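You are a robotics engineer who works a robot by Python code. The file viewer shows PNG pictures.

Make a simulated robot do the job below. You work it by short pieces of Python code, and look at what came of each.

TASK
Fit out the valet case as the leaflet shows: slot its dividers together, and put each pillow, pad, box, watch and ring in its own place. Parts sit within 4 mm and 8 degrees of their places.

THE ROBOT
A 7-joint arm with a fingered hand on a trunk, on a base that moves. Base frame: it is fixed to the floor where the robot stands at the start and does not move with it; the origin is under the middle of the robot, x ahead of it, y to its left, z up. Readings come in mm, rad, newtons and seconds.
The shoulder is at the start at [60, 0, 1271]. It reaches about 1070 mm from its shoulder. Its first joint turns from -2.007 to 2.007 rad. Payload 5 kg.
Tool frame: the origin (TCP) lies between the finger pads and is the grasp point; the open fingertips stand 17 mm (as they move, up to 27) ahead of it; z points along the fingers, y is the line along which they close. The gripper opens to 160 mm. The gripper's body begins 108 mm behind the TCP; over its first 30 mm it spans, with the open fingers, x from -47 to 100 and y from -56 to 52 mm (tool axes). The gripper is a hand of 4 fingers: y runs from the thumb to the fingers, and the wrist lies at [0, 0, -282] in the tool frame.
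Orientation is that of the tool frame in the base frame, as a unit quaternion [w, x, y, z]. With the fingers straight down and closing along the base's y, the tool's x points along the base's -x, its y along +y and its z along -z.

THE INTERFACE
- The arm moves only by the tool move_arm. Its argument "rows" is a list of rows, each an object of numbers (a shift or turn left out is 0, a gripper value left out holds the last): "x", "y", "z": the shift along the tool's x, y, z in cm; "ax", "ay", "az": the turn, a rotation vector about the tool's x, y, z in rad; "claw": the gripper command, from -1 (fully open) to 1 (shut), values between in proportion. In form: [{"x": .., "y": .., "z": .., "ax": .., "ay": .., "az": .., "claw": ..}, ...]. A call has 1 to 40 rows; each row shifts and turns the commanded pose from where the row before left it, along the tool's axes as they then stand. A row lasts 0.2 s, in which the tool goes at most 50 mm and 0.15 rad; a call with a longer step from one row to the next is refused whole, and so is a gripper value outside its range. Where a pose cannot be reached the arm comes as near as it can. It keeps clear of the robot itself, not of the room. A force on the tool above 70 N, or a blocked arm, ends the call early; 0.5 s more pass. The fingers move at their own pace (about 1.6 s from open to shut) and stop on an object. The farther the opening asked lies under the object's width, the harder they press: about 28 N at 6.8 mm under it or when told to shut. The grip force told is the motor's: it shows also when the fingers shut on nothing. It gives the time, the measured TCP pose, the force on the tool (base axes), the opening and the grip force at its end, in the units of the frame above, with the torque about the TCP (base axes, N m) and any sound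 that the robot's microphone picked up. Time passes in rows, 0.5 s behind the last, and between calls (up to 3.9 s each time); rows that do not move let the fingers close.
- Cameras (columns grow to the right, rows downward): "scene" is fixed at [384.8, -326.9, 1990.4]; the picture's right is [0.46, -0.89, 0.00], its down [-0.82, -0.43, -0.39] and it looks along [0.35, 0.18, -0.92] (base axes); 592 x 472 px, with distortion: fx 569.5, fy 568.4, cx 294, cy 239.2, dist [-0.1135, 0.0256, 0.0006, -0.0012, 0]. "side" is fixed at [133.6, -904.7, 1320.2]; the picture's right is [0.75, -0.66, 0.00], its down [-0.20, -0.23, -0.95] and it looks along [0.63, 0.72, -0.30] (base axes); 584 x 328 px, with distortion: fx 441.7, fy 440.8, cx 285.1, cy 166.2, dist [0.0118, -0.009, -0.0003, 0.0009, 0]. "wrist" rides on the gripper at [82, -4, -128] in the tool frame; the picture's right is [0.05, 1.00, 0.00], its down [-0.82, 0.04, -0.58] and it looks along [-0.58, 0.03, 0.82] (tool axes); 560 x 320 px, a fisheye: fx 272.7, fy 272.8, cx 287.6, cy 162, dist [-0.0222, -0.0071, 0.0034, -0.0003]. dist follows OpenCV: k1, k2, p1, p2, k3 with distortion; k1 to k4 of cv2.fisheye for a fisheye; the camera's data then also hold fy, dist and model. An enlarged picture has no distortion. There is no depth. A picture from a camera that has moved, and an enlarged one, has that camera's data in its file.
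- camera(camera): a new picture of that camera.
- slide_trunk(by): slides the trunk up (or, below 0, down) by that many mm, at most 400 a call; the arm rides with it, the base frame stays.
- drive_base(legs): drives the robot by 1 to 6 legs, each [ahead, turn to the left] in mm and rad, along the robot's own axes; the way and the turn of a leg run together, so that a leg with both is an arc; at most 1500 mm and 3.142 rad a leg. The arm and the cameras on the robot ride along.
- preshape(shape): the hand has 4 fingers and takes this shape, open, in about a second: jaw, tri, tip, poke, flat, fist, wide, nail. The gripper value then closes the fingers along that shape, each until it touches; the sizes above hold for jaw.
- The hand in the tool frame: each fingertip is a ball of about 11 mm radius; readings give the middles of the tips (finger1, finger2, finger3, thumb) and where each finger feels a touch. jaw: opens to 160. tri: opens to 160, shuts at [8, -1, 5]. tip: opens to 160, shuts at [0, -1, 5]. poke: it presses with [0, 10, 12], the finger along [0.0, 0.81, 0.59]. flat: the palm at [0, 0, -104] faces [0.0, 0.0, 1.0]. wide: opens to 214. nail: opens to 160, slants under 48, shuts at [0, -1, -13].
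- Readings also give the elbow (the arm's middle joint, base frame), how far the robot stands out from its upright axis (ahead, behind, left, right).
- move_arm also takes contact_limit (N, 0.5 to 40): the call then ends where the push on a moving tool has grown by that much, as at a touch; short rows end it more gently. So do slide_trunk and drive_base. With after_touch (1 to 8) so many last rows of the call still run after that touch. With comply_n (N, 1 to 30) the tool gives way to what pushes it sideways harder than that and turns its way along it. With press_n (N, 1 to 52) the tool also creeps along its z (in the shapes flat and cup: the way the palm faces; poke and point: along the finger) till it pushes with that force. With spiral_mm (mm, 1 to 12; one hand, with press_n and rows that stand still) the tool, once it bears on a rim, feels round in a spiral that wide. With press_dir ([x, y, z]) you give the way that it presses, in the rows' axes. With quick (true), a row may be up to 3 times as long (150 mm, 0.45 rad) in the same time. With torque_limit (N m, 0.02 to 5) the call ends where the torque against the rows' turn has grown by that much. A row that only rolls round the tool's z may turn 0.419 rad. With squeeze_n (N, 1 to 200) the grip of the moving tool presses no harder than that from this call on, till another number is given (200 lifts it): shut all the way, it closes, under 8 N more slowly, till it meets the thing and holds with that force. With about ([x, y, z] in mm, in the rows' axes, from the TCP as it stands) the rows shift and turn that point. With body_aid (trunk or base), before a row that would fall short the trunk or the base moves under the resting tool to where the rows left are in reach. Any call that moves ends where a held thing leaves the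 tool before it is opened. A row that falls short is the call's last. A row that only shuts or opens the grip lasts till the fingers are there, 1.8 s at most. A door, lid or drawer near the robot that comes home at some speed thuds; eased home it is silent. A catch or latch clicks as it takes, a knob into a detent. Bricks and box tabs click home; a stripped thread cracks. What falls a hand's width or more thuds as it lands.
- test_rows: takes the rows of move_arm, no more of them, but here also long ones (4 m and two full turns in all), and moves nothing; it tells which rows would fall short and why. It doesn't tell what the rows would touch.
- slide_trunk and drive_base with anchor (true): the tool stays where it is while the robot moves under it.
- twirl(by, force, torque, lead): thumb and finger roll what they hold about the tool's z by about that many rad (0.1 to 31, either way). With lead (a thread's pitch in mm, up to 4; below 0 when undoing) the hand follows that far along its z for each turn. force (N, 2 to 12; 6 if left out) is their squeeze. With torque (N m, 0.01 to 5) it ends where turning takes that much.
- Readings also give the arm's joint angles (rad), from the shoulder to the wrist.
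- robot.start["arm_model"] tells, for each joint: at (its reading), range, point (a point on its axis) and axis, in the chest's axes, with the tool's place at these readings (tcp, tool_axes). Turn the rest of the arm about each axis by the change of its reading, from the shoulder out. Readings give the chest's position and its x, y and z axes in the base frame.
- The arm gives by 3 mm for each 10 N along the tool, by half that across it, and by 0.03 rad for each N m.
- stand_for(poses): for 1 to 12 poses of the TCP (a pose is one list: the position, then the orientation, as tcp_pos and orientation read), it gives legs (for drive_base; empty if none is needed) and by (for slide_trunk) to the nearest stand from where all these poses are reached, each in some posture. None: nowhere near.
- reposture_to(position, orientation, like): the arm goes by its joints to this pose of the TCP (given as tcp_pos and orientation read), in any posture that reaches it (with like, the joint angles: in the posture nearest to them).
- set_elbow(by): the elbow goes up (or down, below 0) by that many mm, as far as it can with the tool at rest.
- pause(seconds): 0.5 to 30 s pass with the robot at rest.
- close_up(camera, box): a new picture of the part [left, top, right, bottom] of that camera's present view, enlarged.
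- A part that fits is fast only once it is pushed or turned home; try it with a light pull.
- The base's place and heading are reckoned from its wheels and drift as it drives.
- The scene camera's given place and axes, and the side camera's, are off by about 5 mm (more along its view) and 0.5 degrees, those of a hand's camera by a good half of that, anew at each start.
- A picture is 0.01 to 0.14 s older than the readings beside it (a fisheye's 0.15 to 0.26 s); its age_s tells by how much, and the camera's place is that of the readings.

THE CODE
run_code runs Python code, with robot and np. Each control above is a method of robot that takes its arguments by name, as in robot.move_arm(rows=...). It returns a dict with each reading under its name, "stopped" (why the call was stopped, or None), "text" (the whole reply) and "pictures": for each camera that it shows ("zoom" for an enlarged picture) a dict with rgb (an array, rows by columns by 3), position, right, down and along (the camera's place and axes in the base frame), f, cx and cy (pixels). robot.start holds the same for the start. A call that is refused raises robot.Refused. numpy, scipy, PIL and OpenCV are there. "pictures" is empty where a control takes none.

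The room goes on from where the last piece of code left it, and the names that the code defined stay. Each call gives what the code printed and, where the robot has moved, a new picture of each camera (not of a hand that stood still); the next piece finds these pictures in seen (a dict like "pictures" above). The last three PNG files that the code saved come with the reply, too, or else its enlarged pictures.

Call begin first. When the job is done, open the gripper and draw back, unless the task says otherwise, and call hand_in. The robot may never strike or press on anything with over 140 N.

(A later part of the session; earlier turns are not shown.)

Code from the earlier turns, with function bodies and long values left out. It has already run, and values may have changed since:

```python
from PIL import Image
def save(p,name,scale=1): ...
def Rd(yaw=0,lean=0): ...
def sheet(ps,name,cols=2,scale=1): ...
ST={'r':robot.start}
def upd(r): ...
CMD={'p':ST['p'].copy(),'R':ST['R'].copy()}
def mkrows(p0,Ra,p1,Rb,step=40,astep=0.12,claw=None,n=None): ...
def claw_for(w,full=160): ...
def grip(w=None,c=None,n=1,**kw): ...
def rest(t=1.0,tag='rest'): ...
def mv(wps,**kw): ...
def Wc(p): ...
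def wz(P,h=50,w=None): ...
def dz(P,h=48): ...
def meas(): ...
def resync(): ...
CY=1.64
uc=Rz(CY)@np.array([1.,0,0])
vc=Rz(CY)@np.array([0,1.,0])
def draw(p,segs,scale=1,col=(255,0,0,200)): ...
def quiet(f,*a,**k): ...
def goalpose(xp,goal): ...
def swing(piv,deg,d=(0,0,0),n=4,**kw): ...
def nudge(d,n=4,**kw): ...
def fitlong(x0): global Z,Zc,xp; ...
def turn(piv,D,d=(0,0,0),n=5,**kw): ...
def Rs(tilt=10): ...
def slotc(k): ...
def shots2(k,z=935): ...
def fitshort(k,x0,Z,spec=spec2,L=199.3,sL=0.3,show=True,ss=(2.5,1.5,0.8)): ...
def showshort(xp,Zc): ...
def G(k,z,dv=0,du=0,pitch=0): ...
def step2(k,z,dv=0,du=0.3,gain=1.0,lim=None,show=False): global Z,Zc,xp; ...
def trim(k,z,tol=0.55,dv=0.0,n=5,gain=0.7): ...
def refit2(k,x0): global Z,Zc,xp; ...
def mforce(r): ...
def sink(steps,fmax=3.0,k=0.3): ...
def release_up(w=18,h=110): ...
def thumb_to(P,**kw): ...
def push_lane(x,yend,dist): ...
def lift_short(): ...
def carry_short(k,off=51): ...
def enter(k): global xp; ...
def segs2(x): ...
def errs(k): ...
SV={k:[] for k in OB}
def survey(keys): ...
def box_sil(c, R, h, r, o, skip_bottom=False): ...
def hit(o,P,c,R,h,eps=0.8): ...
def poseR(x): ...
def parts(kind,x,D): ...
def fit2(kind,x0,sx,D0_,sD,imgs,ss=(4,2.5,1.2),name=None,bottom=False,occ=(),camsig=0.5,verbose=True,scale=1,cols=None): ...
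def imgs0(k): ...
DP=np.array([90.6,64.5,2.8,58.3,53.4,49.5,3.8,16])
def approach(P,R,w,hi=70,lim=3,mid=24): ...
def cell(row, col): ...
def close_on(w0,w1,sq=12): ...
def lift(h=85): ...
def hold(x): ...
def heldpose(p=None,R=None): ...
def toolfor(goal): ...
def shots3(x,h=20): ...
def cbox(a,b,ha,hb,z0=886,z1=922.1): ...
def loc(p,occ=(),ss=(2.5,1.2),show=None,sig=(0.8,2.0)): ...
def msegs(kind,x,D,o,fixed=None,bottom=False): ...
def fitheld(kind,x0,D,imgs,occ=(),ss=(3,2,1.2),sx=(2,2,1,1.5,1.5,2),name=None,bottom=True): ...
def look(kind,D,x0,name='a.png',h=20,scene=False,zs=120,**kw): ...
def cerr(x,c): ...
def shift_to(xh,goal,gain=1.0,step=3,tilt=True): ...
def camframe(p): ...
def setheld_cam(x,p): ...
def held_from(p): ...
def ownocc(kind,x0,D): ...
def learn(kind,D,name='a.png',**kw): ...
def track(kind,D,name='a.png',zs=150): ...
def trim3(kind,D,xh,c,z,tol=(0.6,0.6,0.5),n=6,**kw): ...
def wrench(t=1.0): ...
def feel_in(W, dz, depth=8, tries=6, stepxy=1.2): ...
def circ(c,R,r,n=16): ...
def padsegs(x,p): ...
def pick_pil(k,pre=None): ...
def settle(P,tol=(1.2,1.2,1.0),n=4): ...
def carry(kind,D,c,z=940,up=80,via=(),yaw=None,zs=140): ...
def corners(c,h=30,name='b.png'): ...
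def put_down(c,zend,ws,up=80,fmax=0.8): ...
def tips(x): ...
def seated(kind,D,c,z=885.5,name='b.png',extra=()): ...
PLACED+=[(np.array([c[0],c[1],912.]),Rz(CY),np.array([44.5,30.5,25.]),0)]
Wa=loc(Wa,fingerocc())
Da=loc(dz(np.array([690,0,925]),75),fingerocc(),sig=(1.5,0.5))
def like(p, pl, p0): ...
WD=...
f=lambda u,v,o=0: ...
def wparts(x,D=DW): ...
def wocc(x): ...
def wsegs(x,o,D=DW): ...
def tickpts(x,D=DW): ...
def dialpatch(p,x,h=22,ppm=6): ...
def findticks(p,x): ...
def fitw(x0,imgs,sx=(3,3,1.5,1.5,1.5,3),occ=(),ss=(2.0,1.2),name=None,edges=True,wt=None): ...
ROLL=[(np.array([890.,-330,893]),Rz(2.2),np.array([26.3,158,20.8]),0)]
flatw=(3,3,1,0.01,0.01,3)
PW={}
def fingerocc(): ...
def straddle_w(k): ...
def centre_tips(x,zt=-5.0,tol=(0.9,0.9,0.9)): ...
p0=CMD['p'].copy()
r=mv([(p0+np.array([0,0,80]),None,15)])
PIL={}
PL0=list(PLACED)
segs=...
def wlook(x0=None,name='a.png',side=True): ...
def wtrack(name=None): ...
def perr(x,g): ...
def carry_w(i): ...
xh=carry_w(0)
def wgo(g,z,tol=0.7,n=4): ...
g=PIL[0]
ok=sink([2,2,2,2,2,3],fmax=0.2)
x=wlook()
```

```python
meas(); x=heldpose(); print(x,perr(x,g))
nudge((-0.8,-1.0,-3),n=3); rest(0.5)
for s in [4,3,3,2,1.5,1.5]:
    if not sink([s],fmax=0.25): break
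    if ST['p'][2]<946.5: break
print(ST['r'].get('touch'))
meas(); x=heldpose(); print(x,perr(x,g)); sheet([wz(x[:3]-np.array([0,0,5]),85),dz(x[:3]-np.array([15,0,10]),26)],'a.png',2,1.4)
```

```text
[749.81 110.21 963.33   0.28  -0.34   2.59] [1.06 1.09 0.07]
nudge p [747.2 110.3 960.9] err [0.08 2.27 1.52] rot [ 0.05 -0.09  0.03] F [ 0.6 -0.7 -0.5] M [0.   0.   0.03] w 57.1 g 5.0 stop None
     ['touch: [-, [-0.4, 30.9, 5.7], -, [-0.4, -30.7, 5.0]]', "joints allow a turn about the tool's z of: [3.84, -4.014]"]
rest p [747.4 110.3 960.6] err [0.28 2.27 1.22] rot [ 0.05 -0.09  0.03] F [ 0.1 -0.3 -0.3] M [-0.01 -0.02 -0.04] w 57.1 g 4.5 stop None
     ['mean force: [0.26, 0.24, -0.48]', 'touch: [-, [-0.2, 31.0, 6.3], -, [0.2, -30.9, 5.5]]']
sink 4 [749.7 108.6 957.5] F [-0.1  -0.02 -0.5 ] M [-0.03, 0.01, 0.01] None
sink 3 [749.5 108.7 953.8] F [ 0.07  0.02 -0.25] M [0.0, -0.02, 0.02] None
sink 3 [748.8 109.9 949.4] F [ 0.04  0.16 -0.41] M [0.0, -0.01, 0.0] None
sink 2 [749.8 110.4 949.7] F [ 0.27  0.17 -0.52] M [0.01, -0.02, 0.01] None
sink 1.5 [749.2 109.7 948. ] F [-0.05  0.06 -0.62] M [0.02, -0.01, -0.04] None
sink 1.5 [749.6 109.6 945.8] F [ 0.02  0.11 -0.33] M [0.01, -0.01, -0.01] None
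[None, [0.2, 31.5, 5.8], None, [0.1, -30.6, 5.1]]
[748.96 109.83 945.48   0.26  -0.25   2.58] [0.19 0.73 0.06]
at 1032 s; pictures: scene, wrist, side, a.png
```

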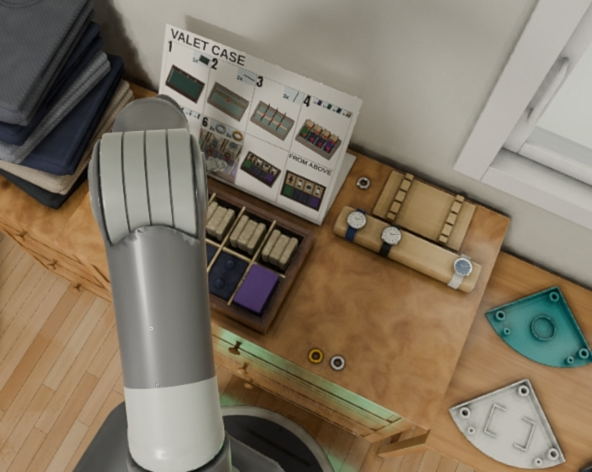

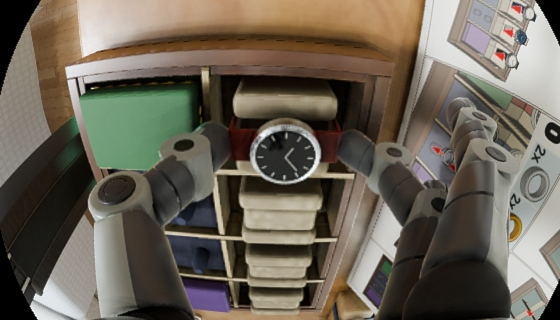

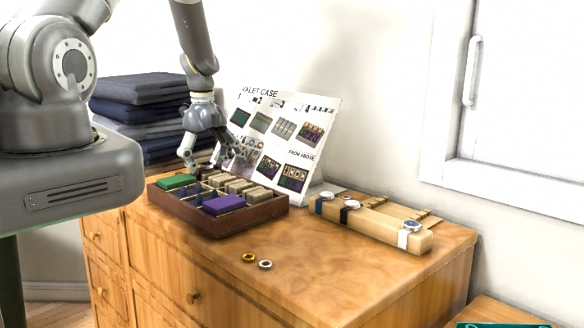

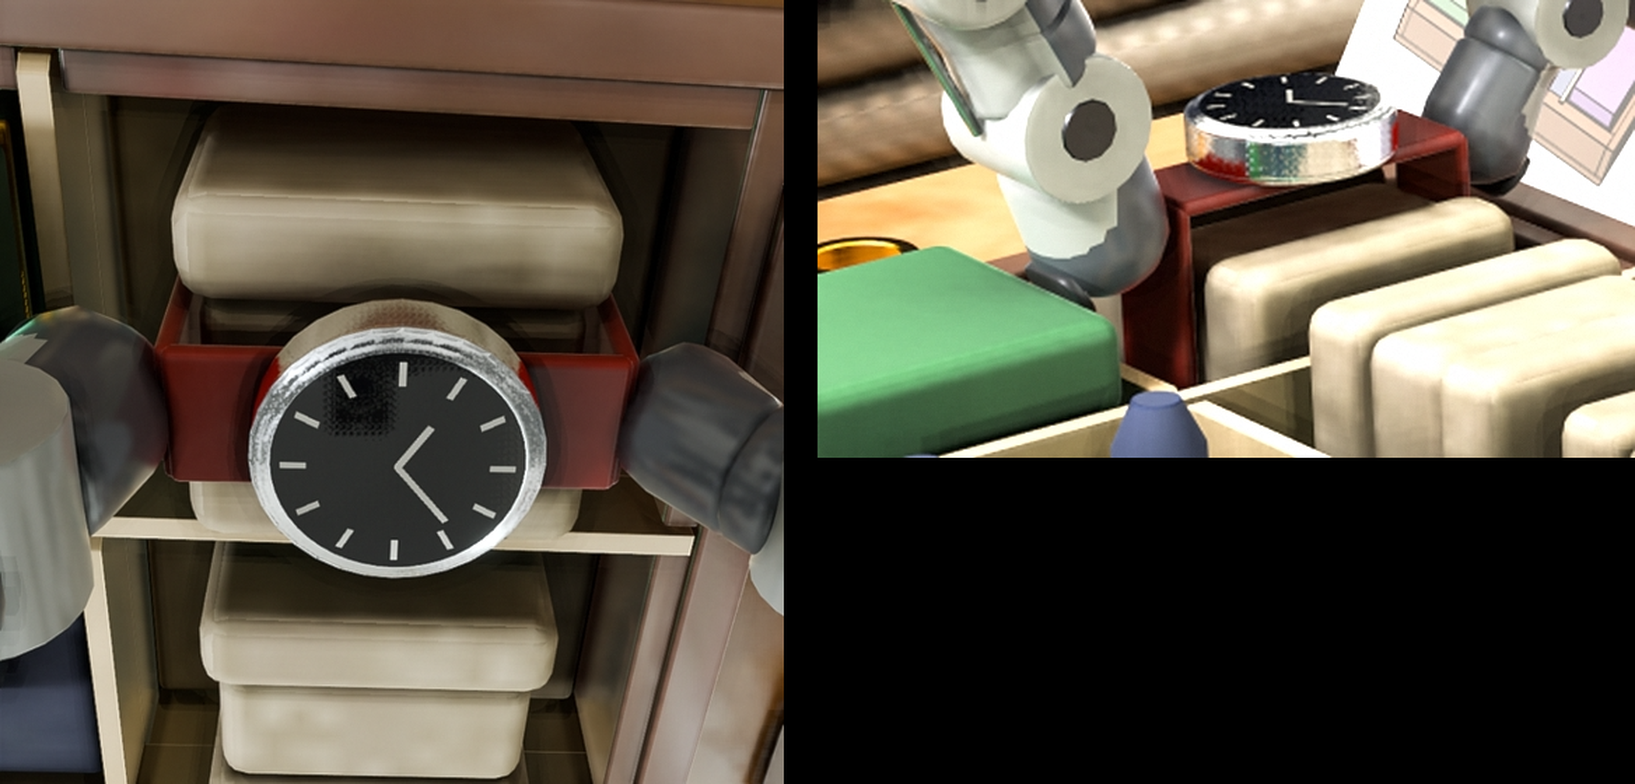

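```python
def release_w(i,ws=(60,64)):
    for w in ws:
        r=quiet(grip,w,n=3); print('open',r['width'],mforce(r),r.get('touch'),r.get('sound'))
    p0=CMD['p'].copy()
    mv([(p0+np.array([0,0,18]),None,5),(p0+np.array([0,0,55]),None,20)]); meas()
    g=PIL[i]; x0=np.array([g[0],g[1],936.5,0,0,g[5]]); I=[wz(x0[:3],70),dz(x0[:3],28)]
    x=fitw(x0,I,sx=(3,3,3,3,3,3),occ=fingerocc()+PLACED,name='a.png',edges=False); print('seated',perr(x,g),'z',x[2],'tilt',x[3:5]); return x
WS={}; WS[0]=release_w(0)
```

```text
open 59.8 [-0.06  0.2  -0.32] None None
open 62.7 [ 0.36 -0.08 -0.12] [None, None, None, [0.3, -55.3, 9.5]] None
at p [749.9 109.4 999.2] err [ 2.78  1.37 -0.18] rot [-0.03 -0.01  0.03] F [-0.1  0.   0.6] M [ 0.02 -0.03  0.02] w 63.0 g 0.0 stop None
     ['mean force: [-0.11, 0.27, -0.25]']
watch [749.18 110.83 936.42   0.24   0.23   1.92] ticks 24 [0.71, 0.68] edges [0, 0] inl 1.0
seated [ 0.44  1.72 -0.61] z 936.4229523214921 tilt [0.24 0.23]
at 1037 s; pictures: scene, wrist, side, a.png
```

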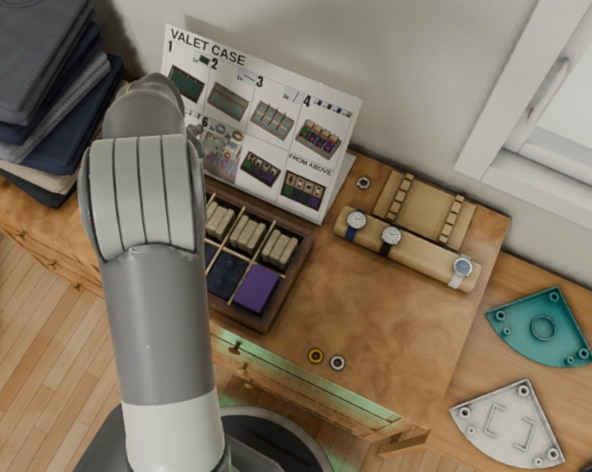

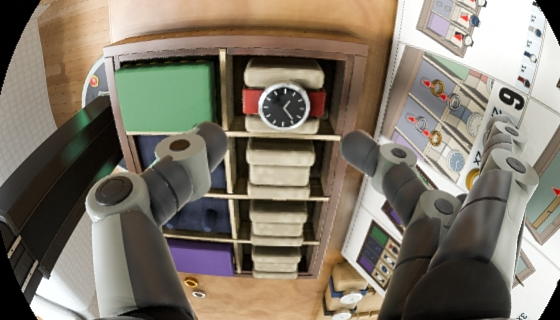

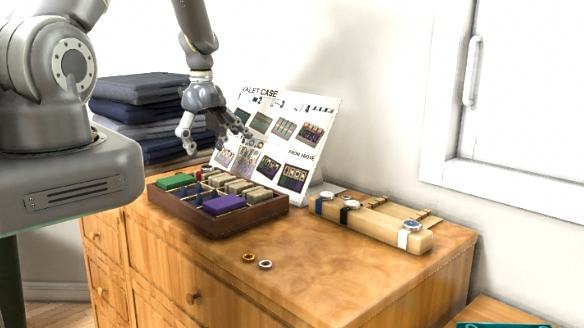

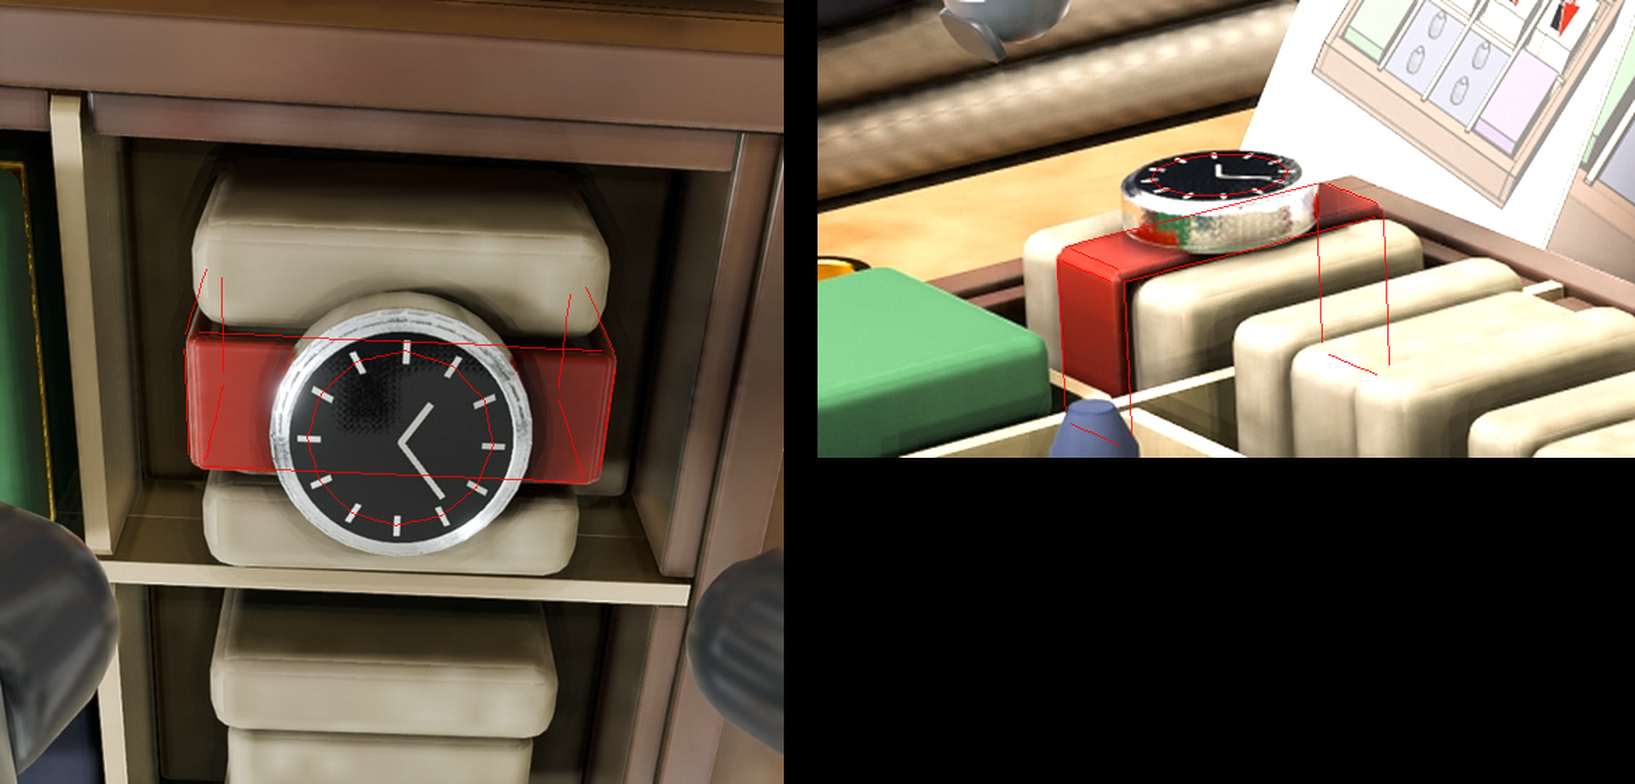

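```python
PLACED+=wocc(WS[0])
def goto_w(k):
    P=WD[k]; p0=CMD['p'].copy(); Rg=Rd(-88,1.5)
    mv([(np.array([p0[0],p0[1],1010]),Rg),(np.array([765,min(P[1],-215),1010]),Rg),(np.array([P[0],P[1],1000]),Rg,25)],claw=claw_for(76)); meas()
    PW[k]=fitw([P[0],P[1],916.2,0,0,2],[wz(P-np.array([0,0,10]),70),dz(P-np.array([0,0,15]),30)],sx=flatw,occ=ROLL+fingerocc(),name='b.png')
goto_w('blue'); x=straddle_w('blue')
```

```text
at p [ 886.7 -212.1 1001.4] err [1.  0.5 1.4] rot [-0.22  0.12  0.1 ] F [1.  0.3 1.1] M [ 0.   -0.01  0.02] w 75.1 g 0.0 stop None
     ['mean force: [-0.02, 0.29, 0.23]']
watch [ 888.07 -212.84  916.16   -0.      0.      1.81] ticks 24 [0.68, 0.63] edges [21, 19] inl 0.99
at p [ 891.1 -210.7  978.8] err [2.43 2.14 2.6 ] rot [-0.18  0.04 -0.19] F [-0.7 -0.1 -0.7] M [ 0.   -0.01  0.  ] w 75.1 g 0.1 stop None
     ['mean force: [-0.07, 0.19, 0.15]']
resync [ 891.05 -211.85  979.19] e [2.38 0.99 2.99] [-0.2   0.09 -0.27]
at p [ 886.2 -212.6  935.3] err [-2.47  0.24 -2.9 ] rot [ 0.06 -0.36  0.3 ] F [-0.4  0.3 -0.2] M [-0.01  0.03 -0.01] w 75.1 g 0.0 stop None
     ['mean force: [-0.05, -0.35, -0.11]']
resync [ 885.92 -213.45  934.99] e [-2.75 -0.61 -3.21] [ 0.1  -0.23  0.23]
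rest p [ 889.3 -212.4  917.5] err [0.63 0.44 1.3 ] rot [-0.1   0.12 -0.19] F [-0.3 -0.3  1.3] M [-0.01  0.02  0.  ] w 75.1 g 0.1 stop None
     ['mean force: [0.03, 0.0, 0.22]']
resync [ 889.39 -212.25  918.02] e [0.73 0.59 1.82] [-0.2   0.17 -0.25]
settled [ 888.22 -212.34  916.69] e [-0.45  0.5   0.49]
[array([125. ,  30. ,  17.9]), array([48. ,  0.6, -4.1]), array([123.4, -29.5,  18.5]), array([-49.5,   1. ,  -4.5])]
watch [ 887.72 -212.06  916.2    -0.      0.      1.82] ticks 12 [0.66] edges [14] inl 0.98
[array([125.3,  29.2,  17.8]), array([48.3, -0.2, -4.1]), array([123.7, -30.3,  18.5]), array([-49.2,   0.2,  -4.6])]
at 1051 s; pictures: scene, wrist, side, b.png, a.png
```

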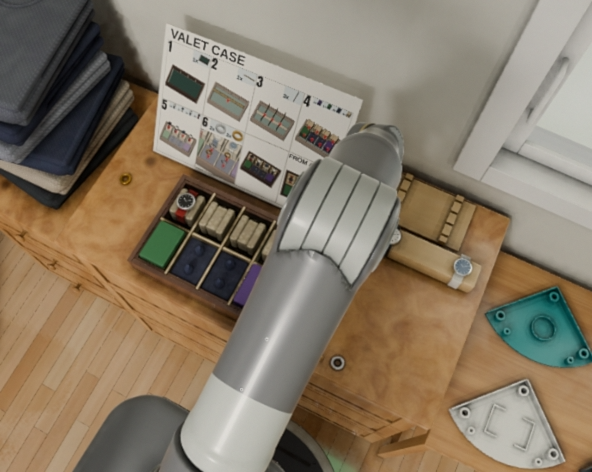

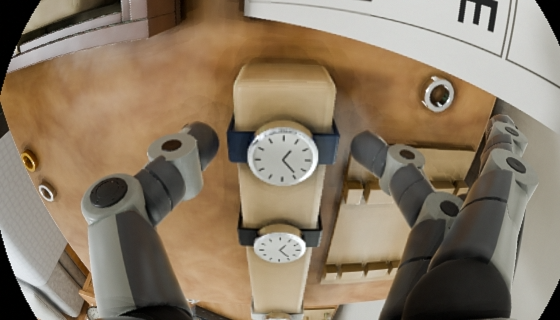

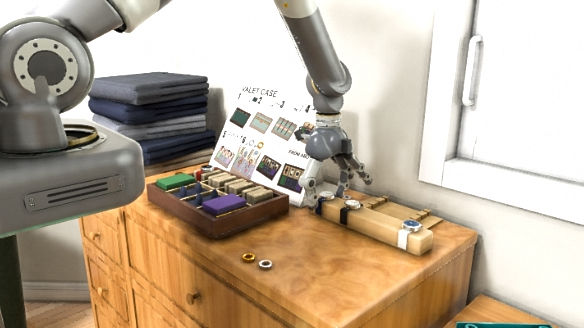

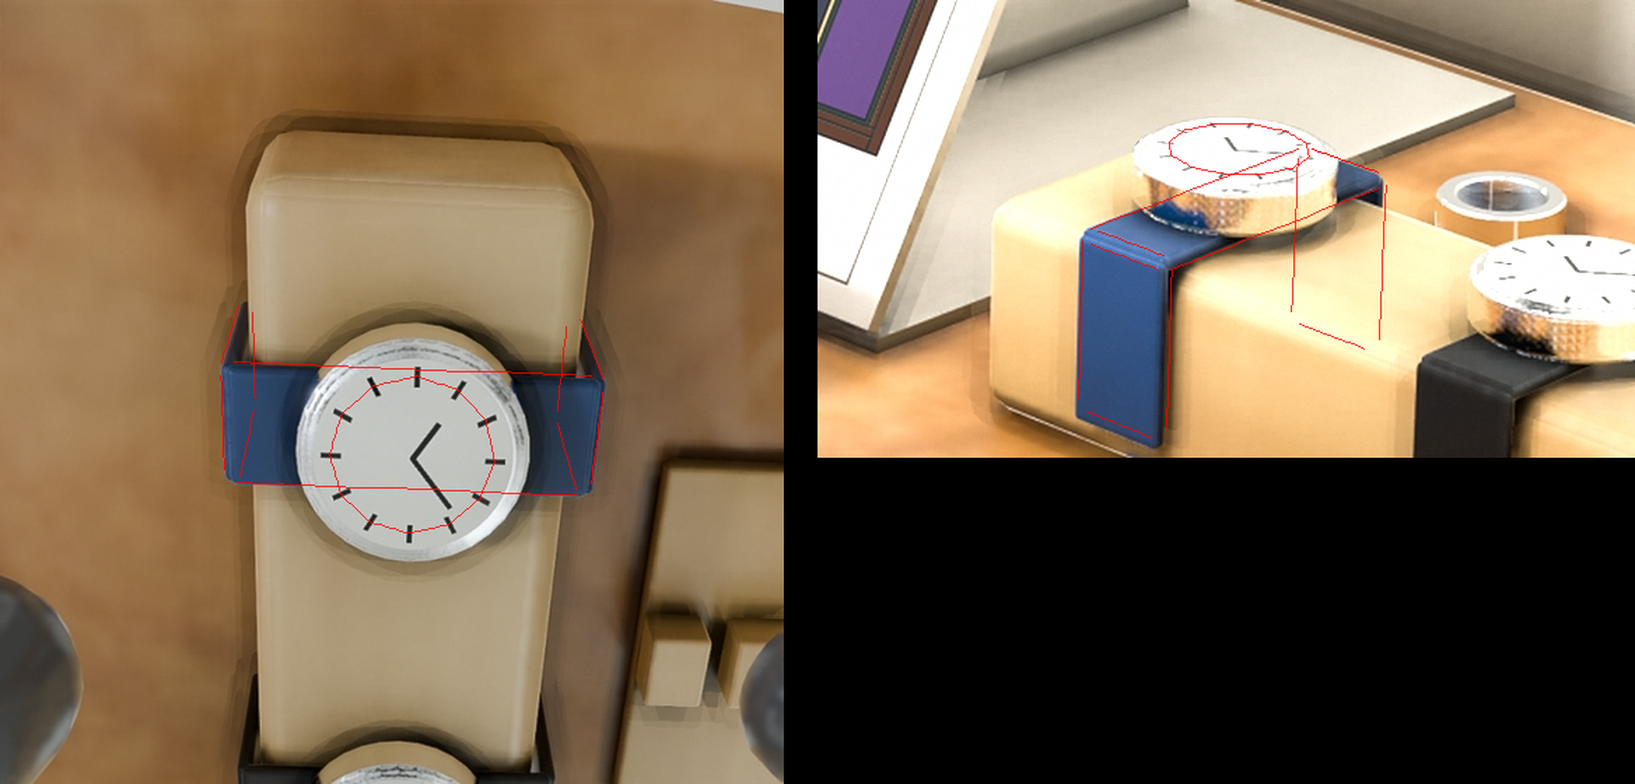

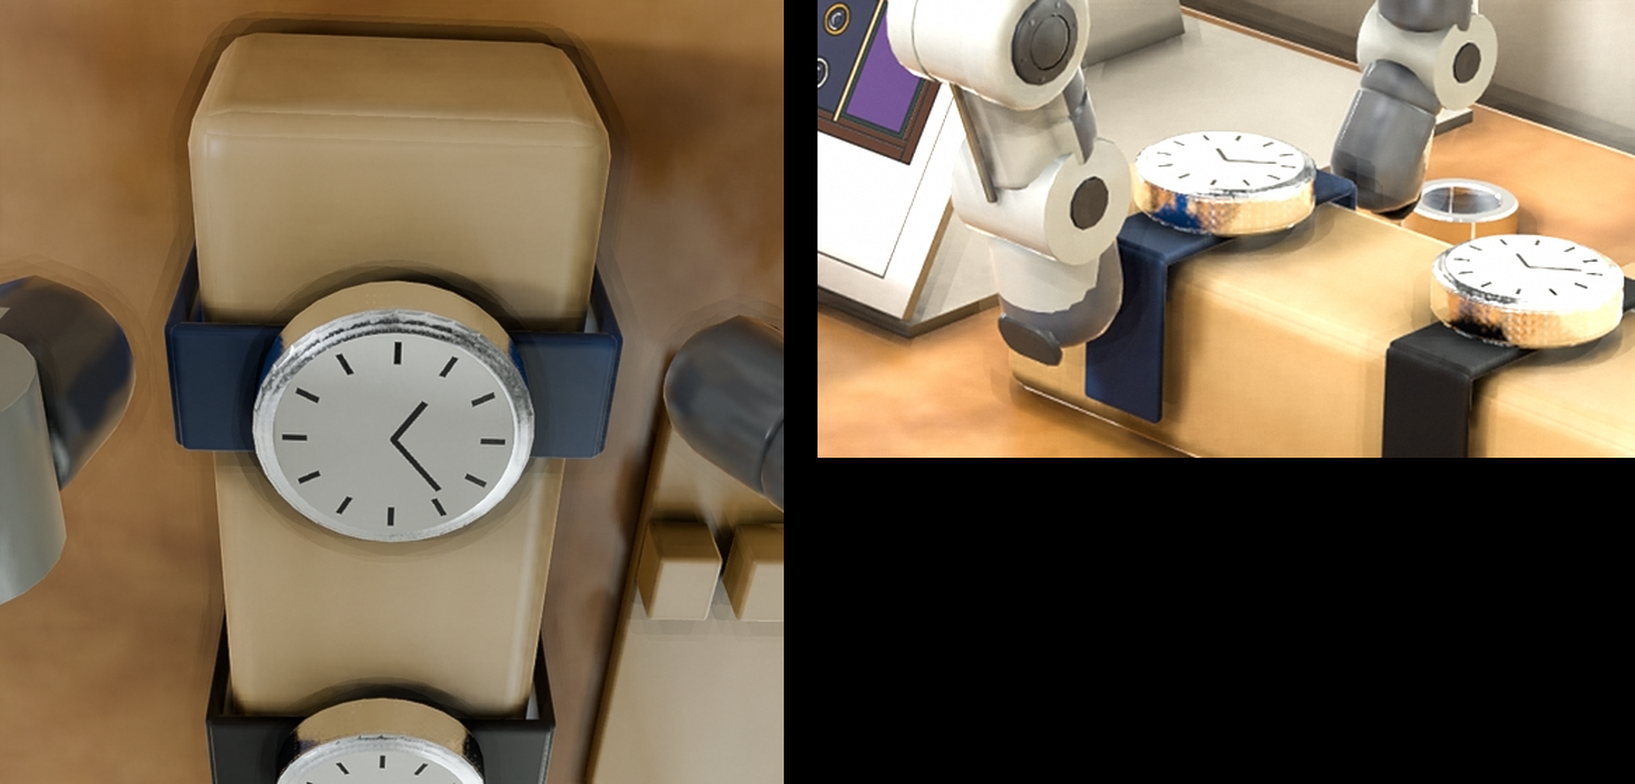

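```python
SV['rs2']=[wz((999,-184,877),30)]
def take_w(x):
    centre_tips(x)
    close_on(66,56,sq=9); meas()
    x2=fitw(x,[wz(x[:3],90)],sx=(3,3,0.3,0.5,0.5,3),occ=ROLL+fingerocc()); hold(x2)
    p0=CMD['p'].copy(); r=mv([(p0+np.array([0,0,12]),None,3)],contact_limit=3); meas()
    if r['stopped']: return False
    xh=heldpose(); I=[wz(xh[:3],90),dz(xh[:3]-np.array([0,0,10]),34)]
    x3=fitw(xh,I,occ=ROLL+fingerocc(),name='b.png')
    if abs(x3[2]-xh[2])>2.5 or np.abs(x3[3:5]).max()>3: print('not held well'); return False
    hold(x3)
    r=mv([(p0+np.array([0,0,40]),None,4)],contact_limit=3)
    if r['stopped']: return False
    mv([(p0+np.array([0,0,92]),None,15)]); return True
if take_w(x): xh=carry_w(1)
```

```text
tip err [-0.44 -0.32  0.67]
grip p [ 887.7 -212.9  916.6] err [ 0.35  0.26 -0.2 ] rot [ 0.1  -0.05  0.06] F [ 0.   0.5 -0.1] M [ 0.03 -0.02 -0.02] w 66.4 g 0.1 stop None
     ['mean force: [-0.1, 0.01, -0.18]', "joints allow a turn about the tool's z of: [4.189, -3.316]"]
grip p [ 887.6 -212.9  916.5] err [ 0.25  0.26 -0.3 ] rot [ 0.1  -0.05  0.06] F [-0.4  0.8  0.5] M [ 0.03  0.01 -0.01] w 57.4 g 6.4 stop None
     ['mean force: [-0.47, -0.04, 0.0]', 'touch: [-, [0.6, 31.1, 6.0], -, [-0.2, -30.6, 3.9]]', "joints allow a turn about the tool's z of: [4.189, -3.316]"]
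[[30.4, 109.1, -3.0], [-0.6, 38.7, 6.3], [-29.8, 100.9, 0.9], [-0.7, -42.1, 3.9]]
watch [ 888.65 -211.98  916.21   -0.12    0.08    1.84] ticks 12 [0.65] edges [4] inl 0.98
at p [ 888.4 -213.5  927.2] err [ 1.05 -0.34 -1.6 ] rot [0.02 0.03 0.06] F [-0.7  0.5 -1.1] M [-0.01  0.   -0.01] w 57.5 g 6.0 stop None
     ['mean force: [-0.73, 0.01, -0.49]', 'touch: [-, [-0.3, 31.1, 5.9], -, [-0.5, -30.5, 4.1]]']
watch [ 888.97 -214.22  928.47   -0.62   -0.65    2.06] ticks 24 [0.64, 0.58] edges [5, 1] inl 1.0
at p [ 888.6 -213.7  956.3] err [ 1.25 -0.54 -0.5 ] rot [0.02 0.03 0.06] F [ 0.4  0.  -0.3] M [0.   0.02 0.01] w 57.5 g 5.7 stop None
     ['mean force: [-0.03, -0.16, -0.21]', 'touch: [-, [0.0, 31.0, 5.3], -, [-0.1, -31.0, 3.4]]']
at p [ 889.3 -213.4 1010.1] err [ 1.95 -0.24  1.3 ] rot [0.02 0.03 0.06] F [-0.8 -0.9 -0.5] M [-0.02  0.   -0.03] w 57.5 g 5.7 stop None
     ['mean force: [0.38, -0.13, -0.75]', 'touch: [-, [0.6, 31.7, 6.5], -, [-0.6, -30.7, 4.3]]']
at p [751.3  40.  982.7] err [0.4  0.53 1.14] rot [0.33 0.1  0.13] F [ 0.4 -0.1 -0.4] M [ 0.01 -0.01  0.03] w 57.1 g 5.3 stop None
     ['mean force: [0.02, -0.05, -0.65]', 'touch: [-, [-0.4, 30.2, 6.5], -, [0.3, -30.0, 3.8]]']
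resync [751.99  39.49 983.1 ] e [1.08 0.02 1.54] [ 0.27 -0.01  0.11]
loc [-1.29  0.7  -1.33 -3.68  0.19  1.93] n 111 inl 0.92
loc [ 1.51  0.24 -0.19 -0.24  0.07 -0.02] n 71 inl 1.0
watch [752.27  39.47 982.81   0.3    1.02   0.9 ] ticks 24 [0.64, 0.4] edges [10, 16] inl 0.94
err [1.08 0.48 0.02]
at 1067 s; pictures: scene, wrist, side, b.png, a.png
```

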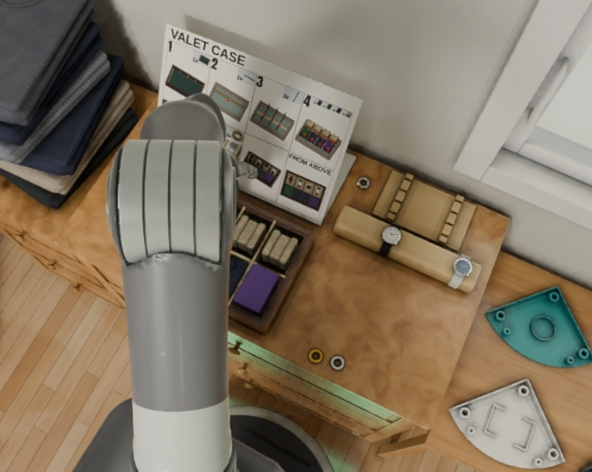

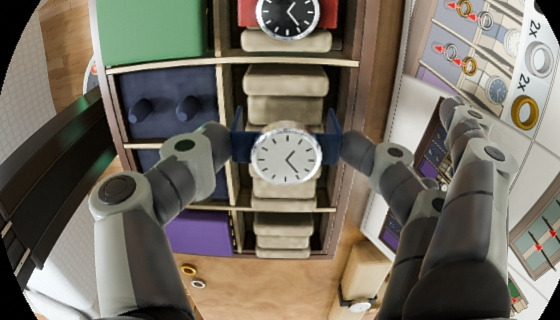

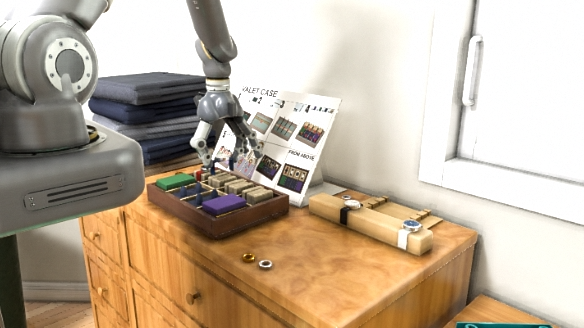

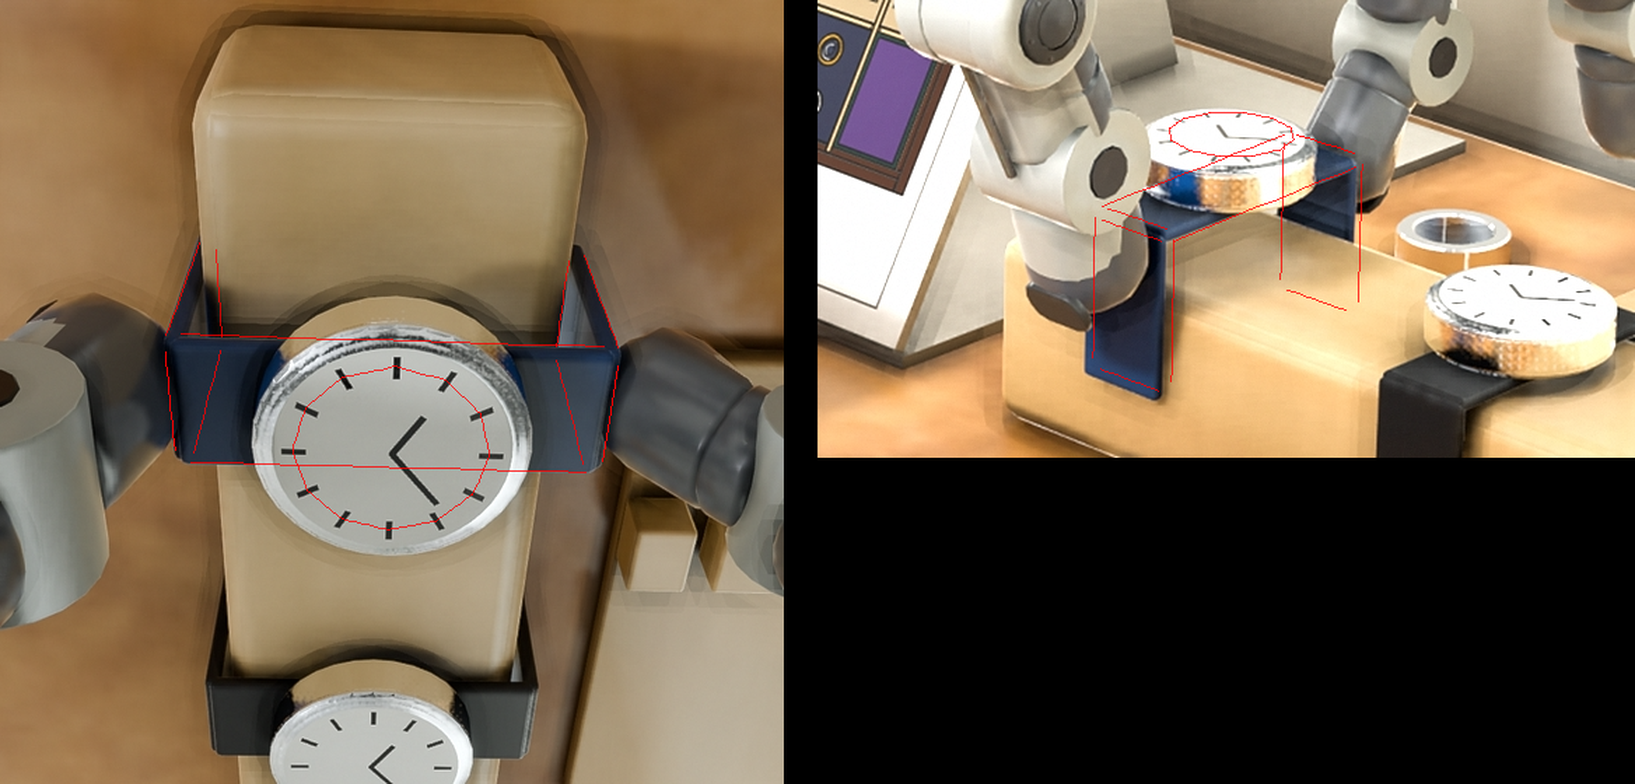

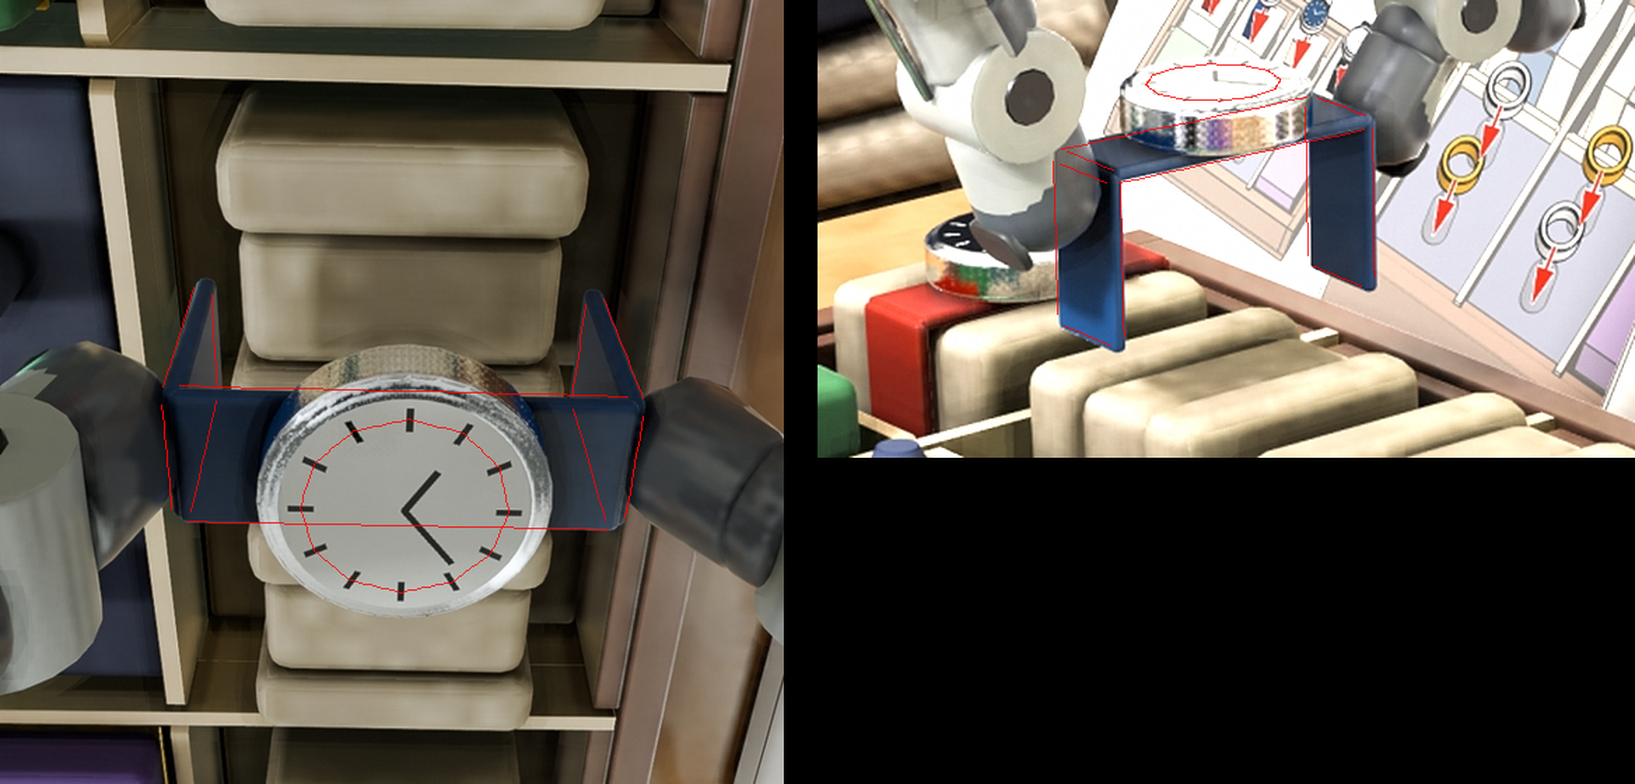

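```python
def descend(g,zs,W=0.5,flim=0.8,off=(0,0,0),gain=0.6):
    for z in zs:
        x=heldpose(); q=x[:3]+poseR(x)@np.array(off); e=np.array([g[0]-q[0],g[1]-q[1],z-x[2]]); d=e*np.array([gain,gain,1.0]); d[2]=min(d[2],0)
        rows=mkrows(CMD['p'],CMD['R'],CMD['p']+d,CMD['R'],n=max(2,int(np.ceil(abs(d[2])/1.5))))+[{'x':0}]*4
        r=upd(robot.move_arm(rows=rows)); CMD['p']=CMD['p']+d; meas(); F=mforce(r)+np.array([0,0,W]); x=heldpose(); q=x[:3]+poseR(x)@np.array(off)
        print('z',round(x[2],1),'e',(q[:2]-np.array(g[:2])).round(1),'F',F.round(1))
        if F[2]>flim or np.hypot(F[0],F[1])>2.5 or r['stopped']: print(r.get('touch')); return False
    return True
hold(xh); g=PIL[1]
ok=descend(g,[977,974,973,971,969,967,964,960,956,952,948,945,942.5,940.5],off=(0,0,-20)); print(ok)
x=heldpose(); sheet([wz(x[:3]-np.array([0,0,5]),85),dz(x[:3]-np.array([10,0,10]),28)],'a.png',2,1.4)
```

```text
z 975.9 e [-0.1 -1.4] F [0.  0.2 0.2]
z 976.0 e [-0.2 -1. ] F [-0.1  0.   0.1]
z 971.7 e [-0.9  0.7] F [ 0.2 -0.   0.2]
z 971.1 e [0.2 0.8] F [-0.2 -0.3  0.1]
z 969.4 e [-0.3  0.2] F [-0.1  0.2 -0.1]
z 966.9 e [ 0.6 -0. ] F [-0.   0.2 -0.2]
z 964.5 e [-0.2 -0.4] F [-0.1  0.2 -0.3]
z 958.1 e [-0.4 -0.4] F [ 0.2  0.2 -0. ]
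z 957.3 e [-0.4  0.7] F [-0.2  0.1 -0.2]
z 951.2 e [-0.3  0.8] F [ 0.2  0.4 -0.2]
z 948.1 e [1.6 0.3] F [-0.  -0.   0.2]
z 944.4 e [ 1.1 -1.5] F [-0.   0.1  0. ]
z 942.6 e [-0.1 -0.2] F [-0.3 -0.4 -0.1]
z 941.0 e [-1.   0.4] F [-0.1 -0.2 -0.2]
True
at 1087 s; pictures: scene, wrist, side, a.png
```

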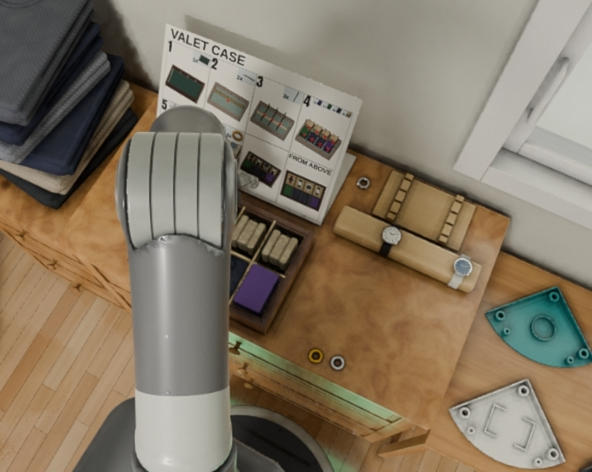

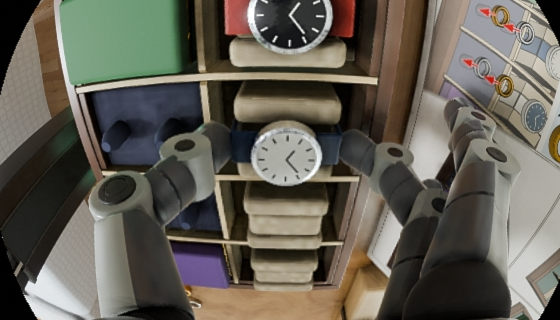

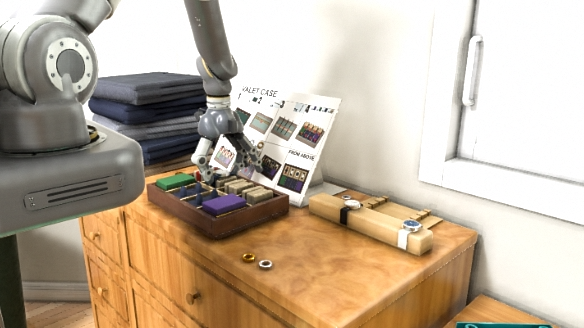

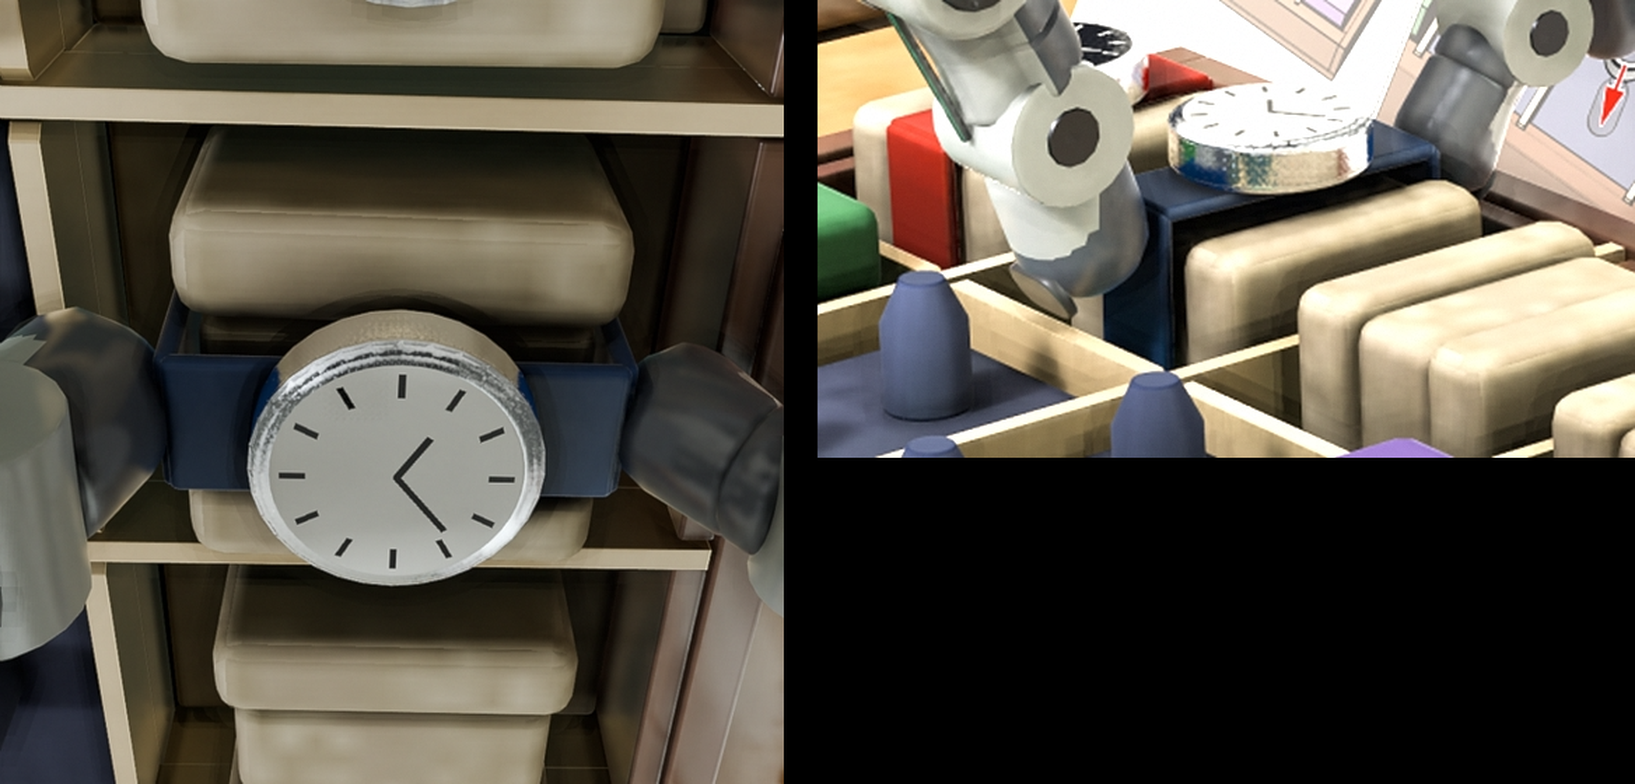

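```python
WS[1]=release_w(1); PLACED+=wocc(WS[1]); Image.open('a.png').save('c.png')
goto_w('white'); x=straddle_w('white')
```

```text
open 60.0 [ 0.03 -0.28 -0.53] None None
open 64.0 [-0.07 -0.04  0.19] None None
at p [749.9  39.7 997.6] err [-1.33 -0.25  0.38] rot [0.06 0.11 0.02] F [ 0.4 -0.3 -0.8] M [-0.01  0.05  0.  ] w 64.1 g 0.0 stop None
     ['mean force: [-0.05, 0.2, 0.1]']
watch [752.31  38.66 936.56  -0.12  -0.03   0.58] ticks 24 [0.69, 0.56] edges [0, 0] inl 0.83
seated [ 1.11 -0.33 -0.3 ] z 936.5614926990876 tilt [-0.12 -0.03]
at p [ 894.3 -448.5  999.8] err [-0.2 -1.6 -0.2] rot [ 0.27 -0.03 -0.05] F [ 0.3 -0.3 -0.8] M [-0.02  0.04  0.04] w 75.3 g 0.1 stop None
     ['mean force: [-0.22, -0.15, -0.14]']
watch [ 895.35 -448.04  916.7     0.     -0.      1.28] ticks 24 [0.68, 0.72] edges [26, 14] inl 0.99
at p [ 894.1 -448.6  976. ] err [-1.85 -0.56 -0.2 ] rot [0.06 0.12 0.18] F [0.1 0.5 0.2] M [ 0.   -0.01 -0.04] w 75.3 g 0.2 stop None
     ['mean force: [-0.24, 0.0, -0.17]']
resync [ 894.84 -449.16  975.23] e [-1.11 -1.12 -0.97] [0.09 0.04 0.17]
at p [ 897.7 -449.3  941.2] err [ 1.75 -1.26  3.  ] rot [0.06 0.12 0.18] F [ 0.  -0.3 -0.2] M [-0.03  0.03  0.03] w 75.3 g 0.0 stop None
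     ['mean force: [0.08, -0.02, 0.07]']
resync [ 898.19 -450.    940.91] e [ 2.24 -1.96  2.71] [0.16 0.06 0.15]
rest p [ 894.3 -445.1  916. ] err [-1.65  2.94 -0.2 ] rot [-0.25 -0.2  -0.31] F [0.1 0.1 0.7] M [ 0.   -0.01 -0.03] w 75.3 g 0.1 stop None
     ['mean force: [-0.15, 0.05, -0.1]']
resync [ 894.42 -445.48  915.88] e [-1.54  2.56 -0.32] [-0.27 -0.21 -0.29]
settled [ 896.24 -448.86  917.51] e [ 0.28 -0.82  1.31]
[array([124. ,  28.5,  16.7]), array([49.2, -0.8, -3.4]), array([124.2, -31.2,  17.4]), array([-48.5,  -0.7,  -4.9])]
watch [ 894.03 -447.74  916.92    0.     -0.      1.82] ticks 12 [0.67] edges [14] inl 1.0
[array([125.6,  27. ,  16.5]), array([50.5, -1.6, -3.6]), array([125.2, -32.7,  17.2]), array([-47.2,  -0.6,  -5.2])]
at 1109 s; pictures: scene, wrist, side, c.png, b.png, a.png
```

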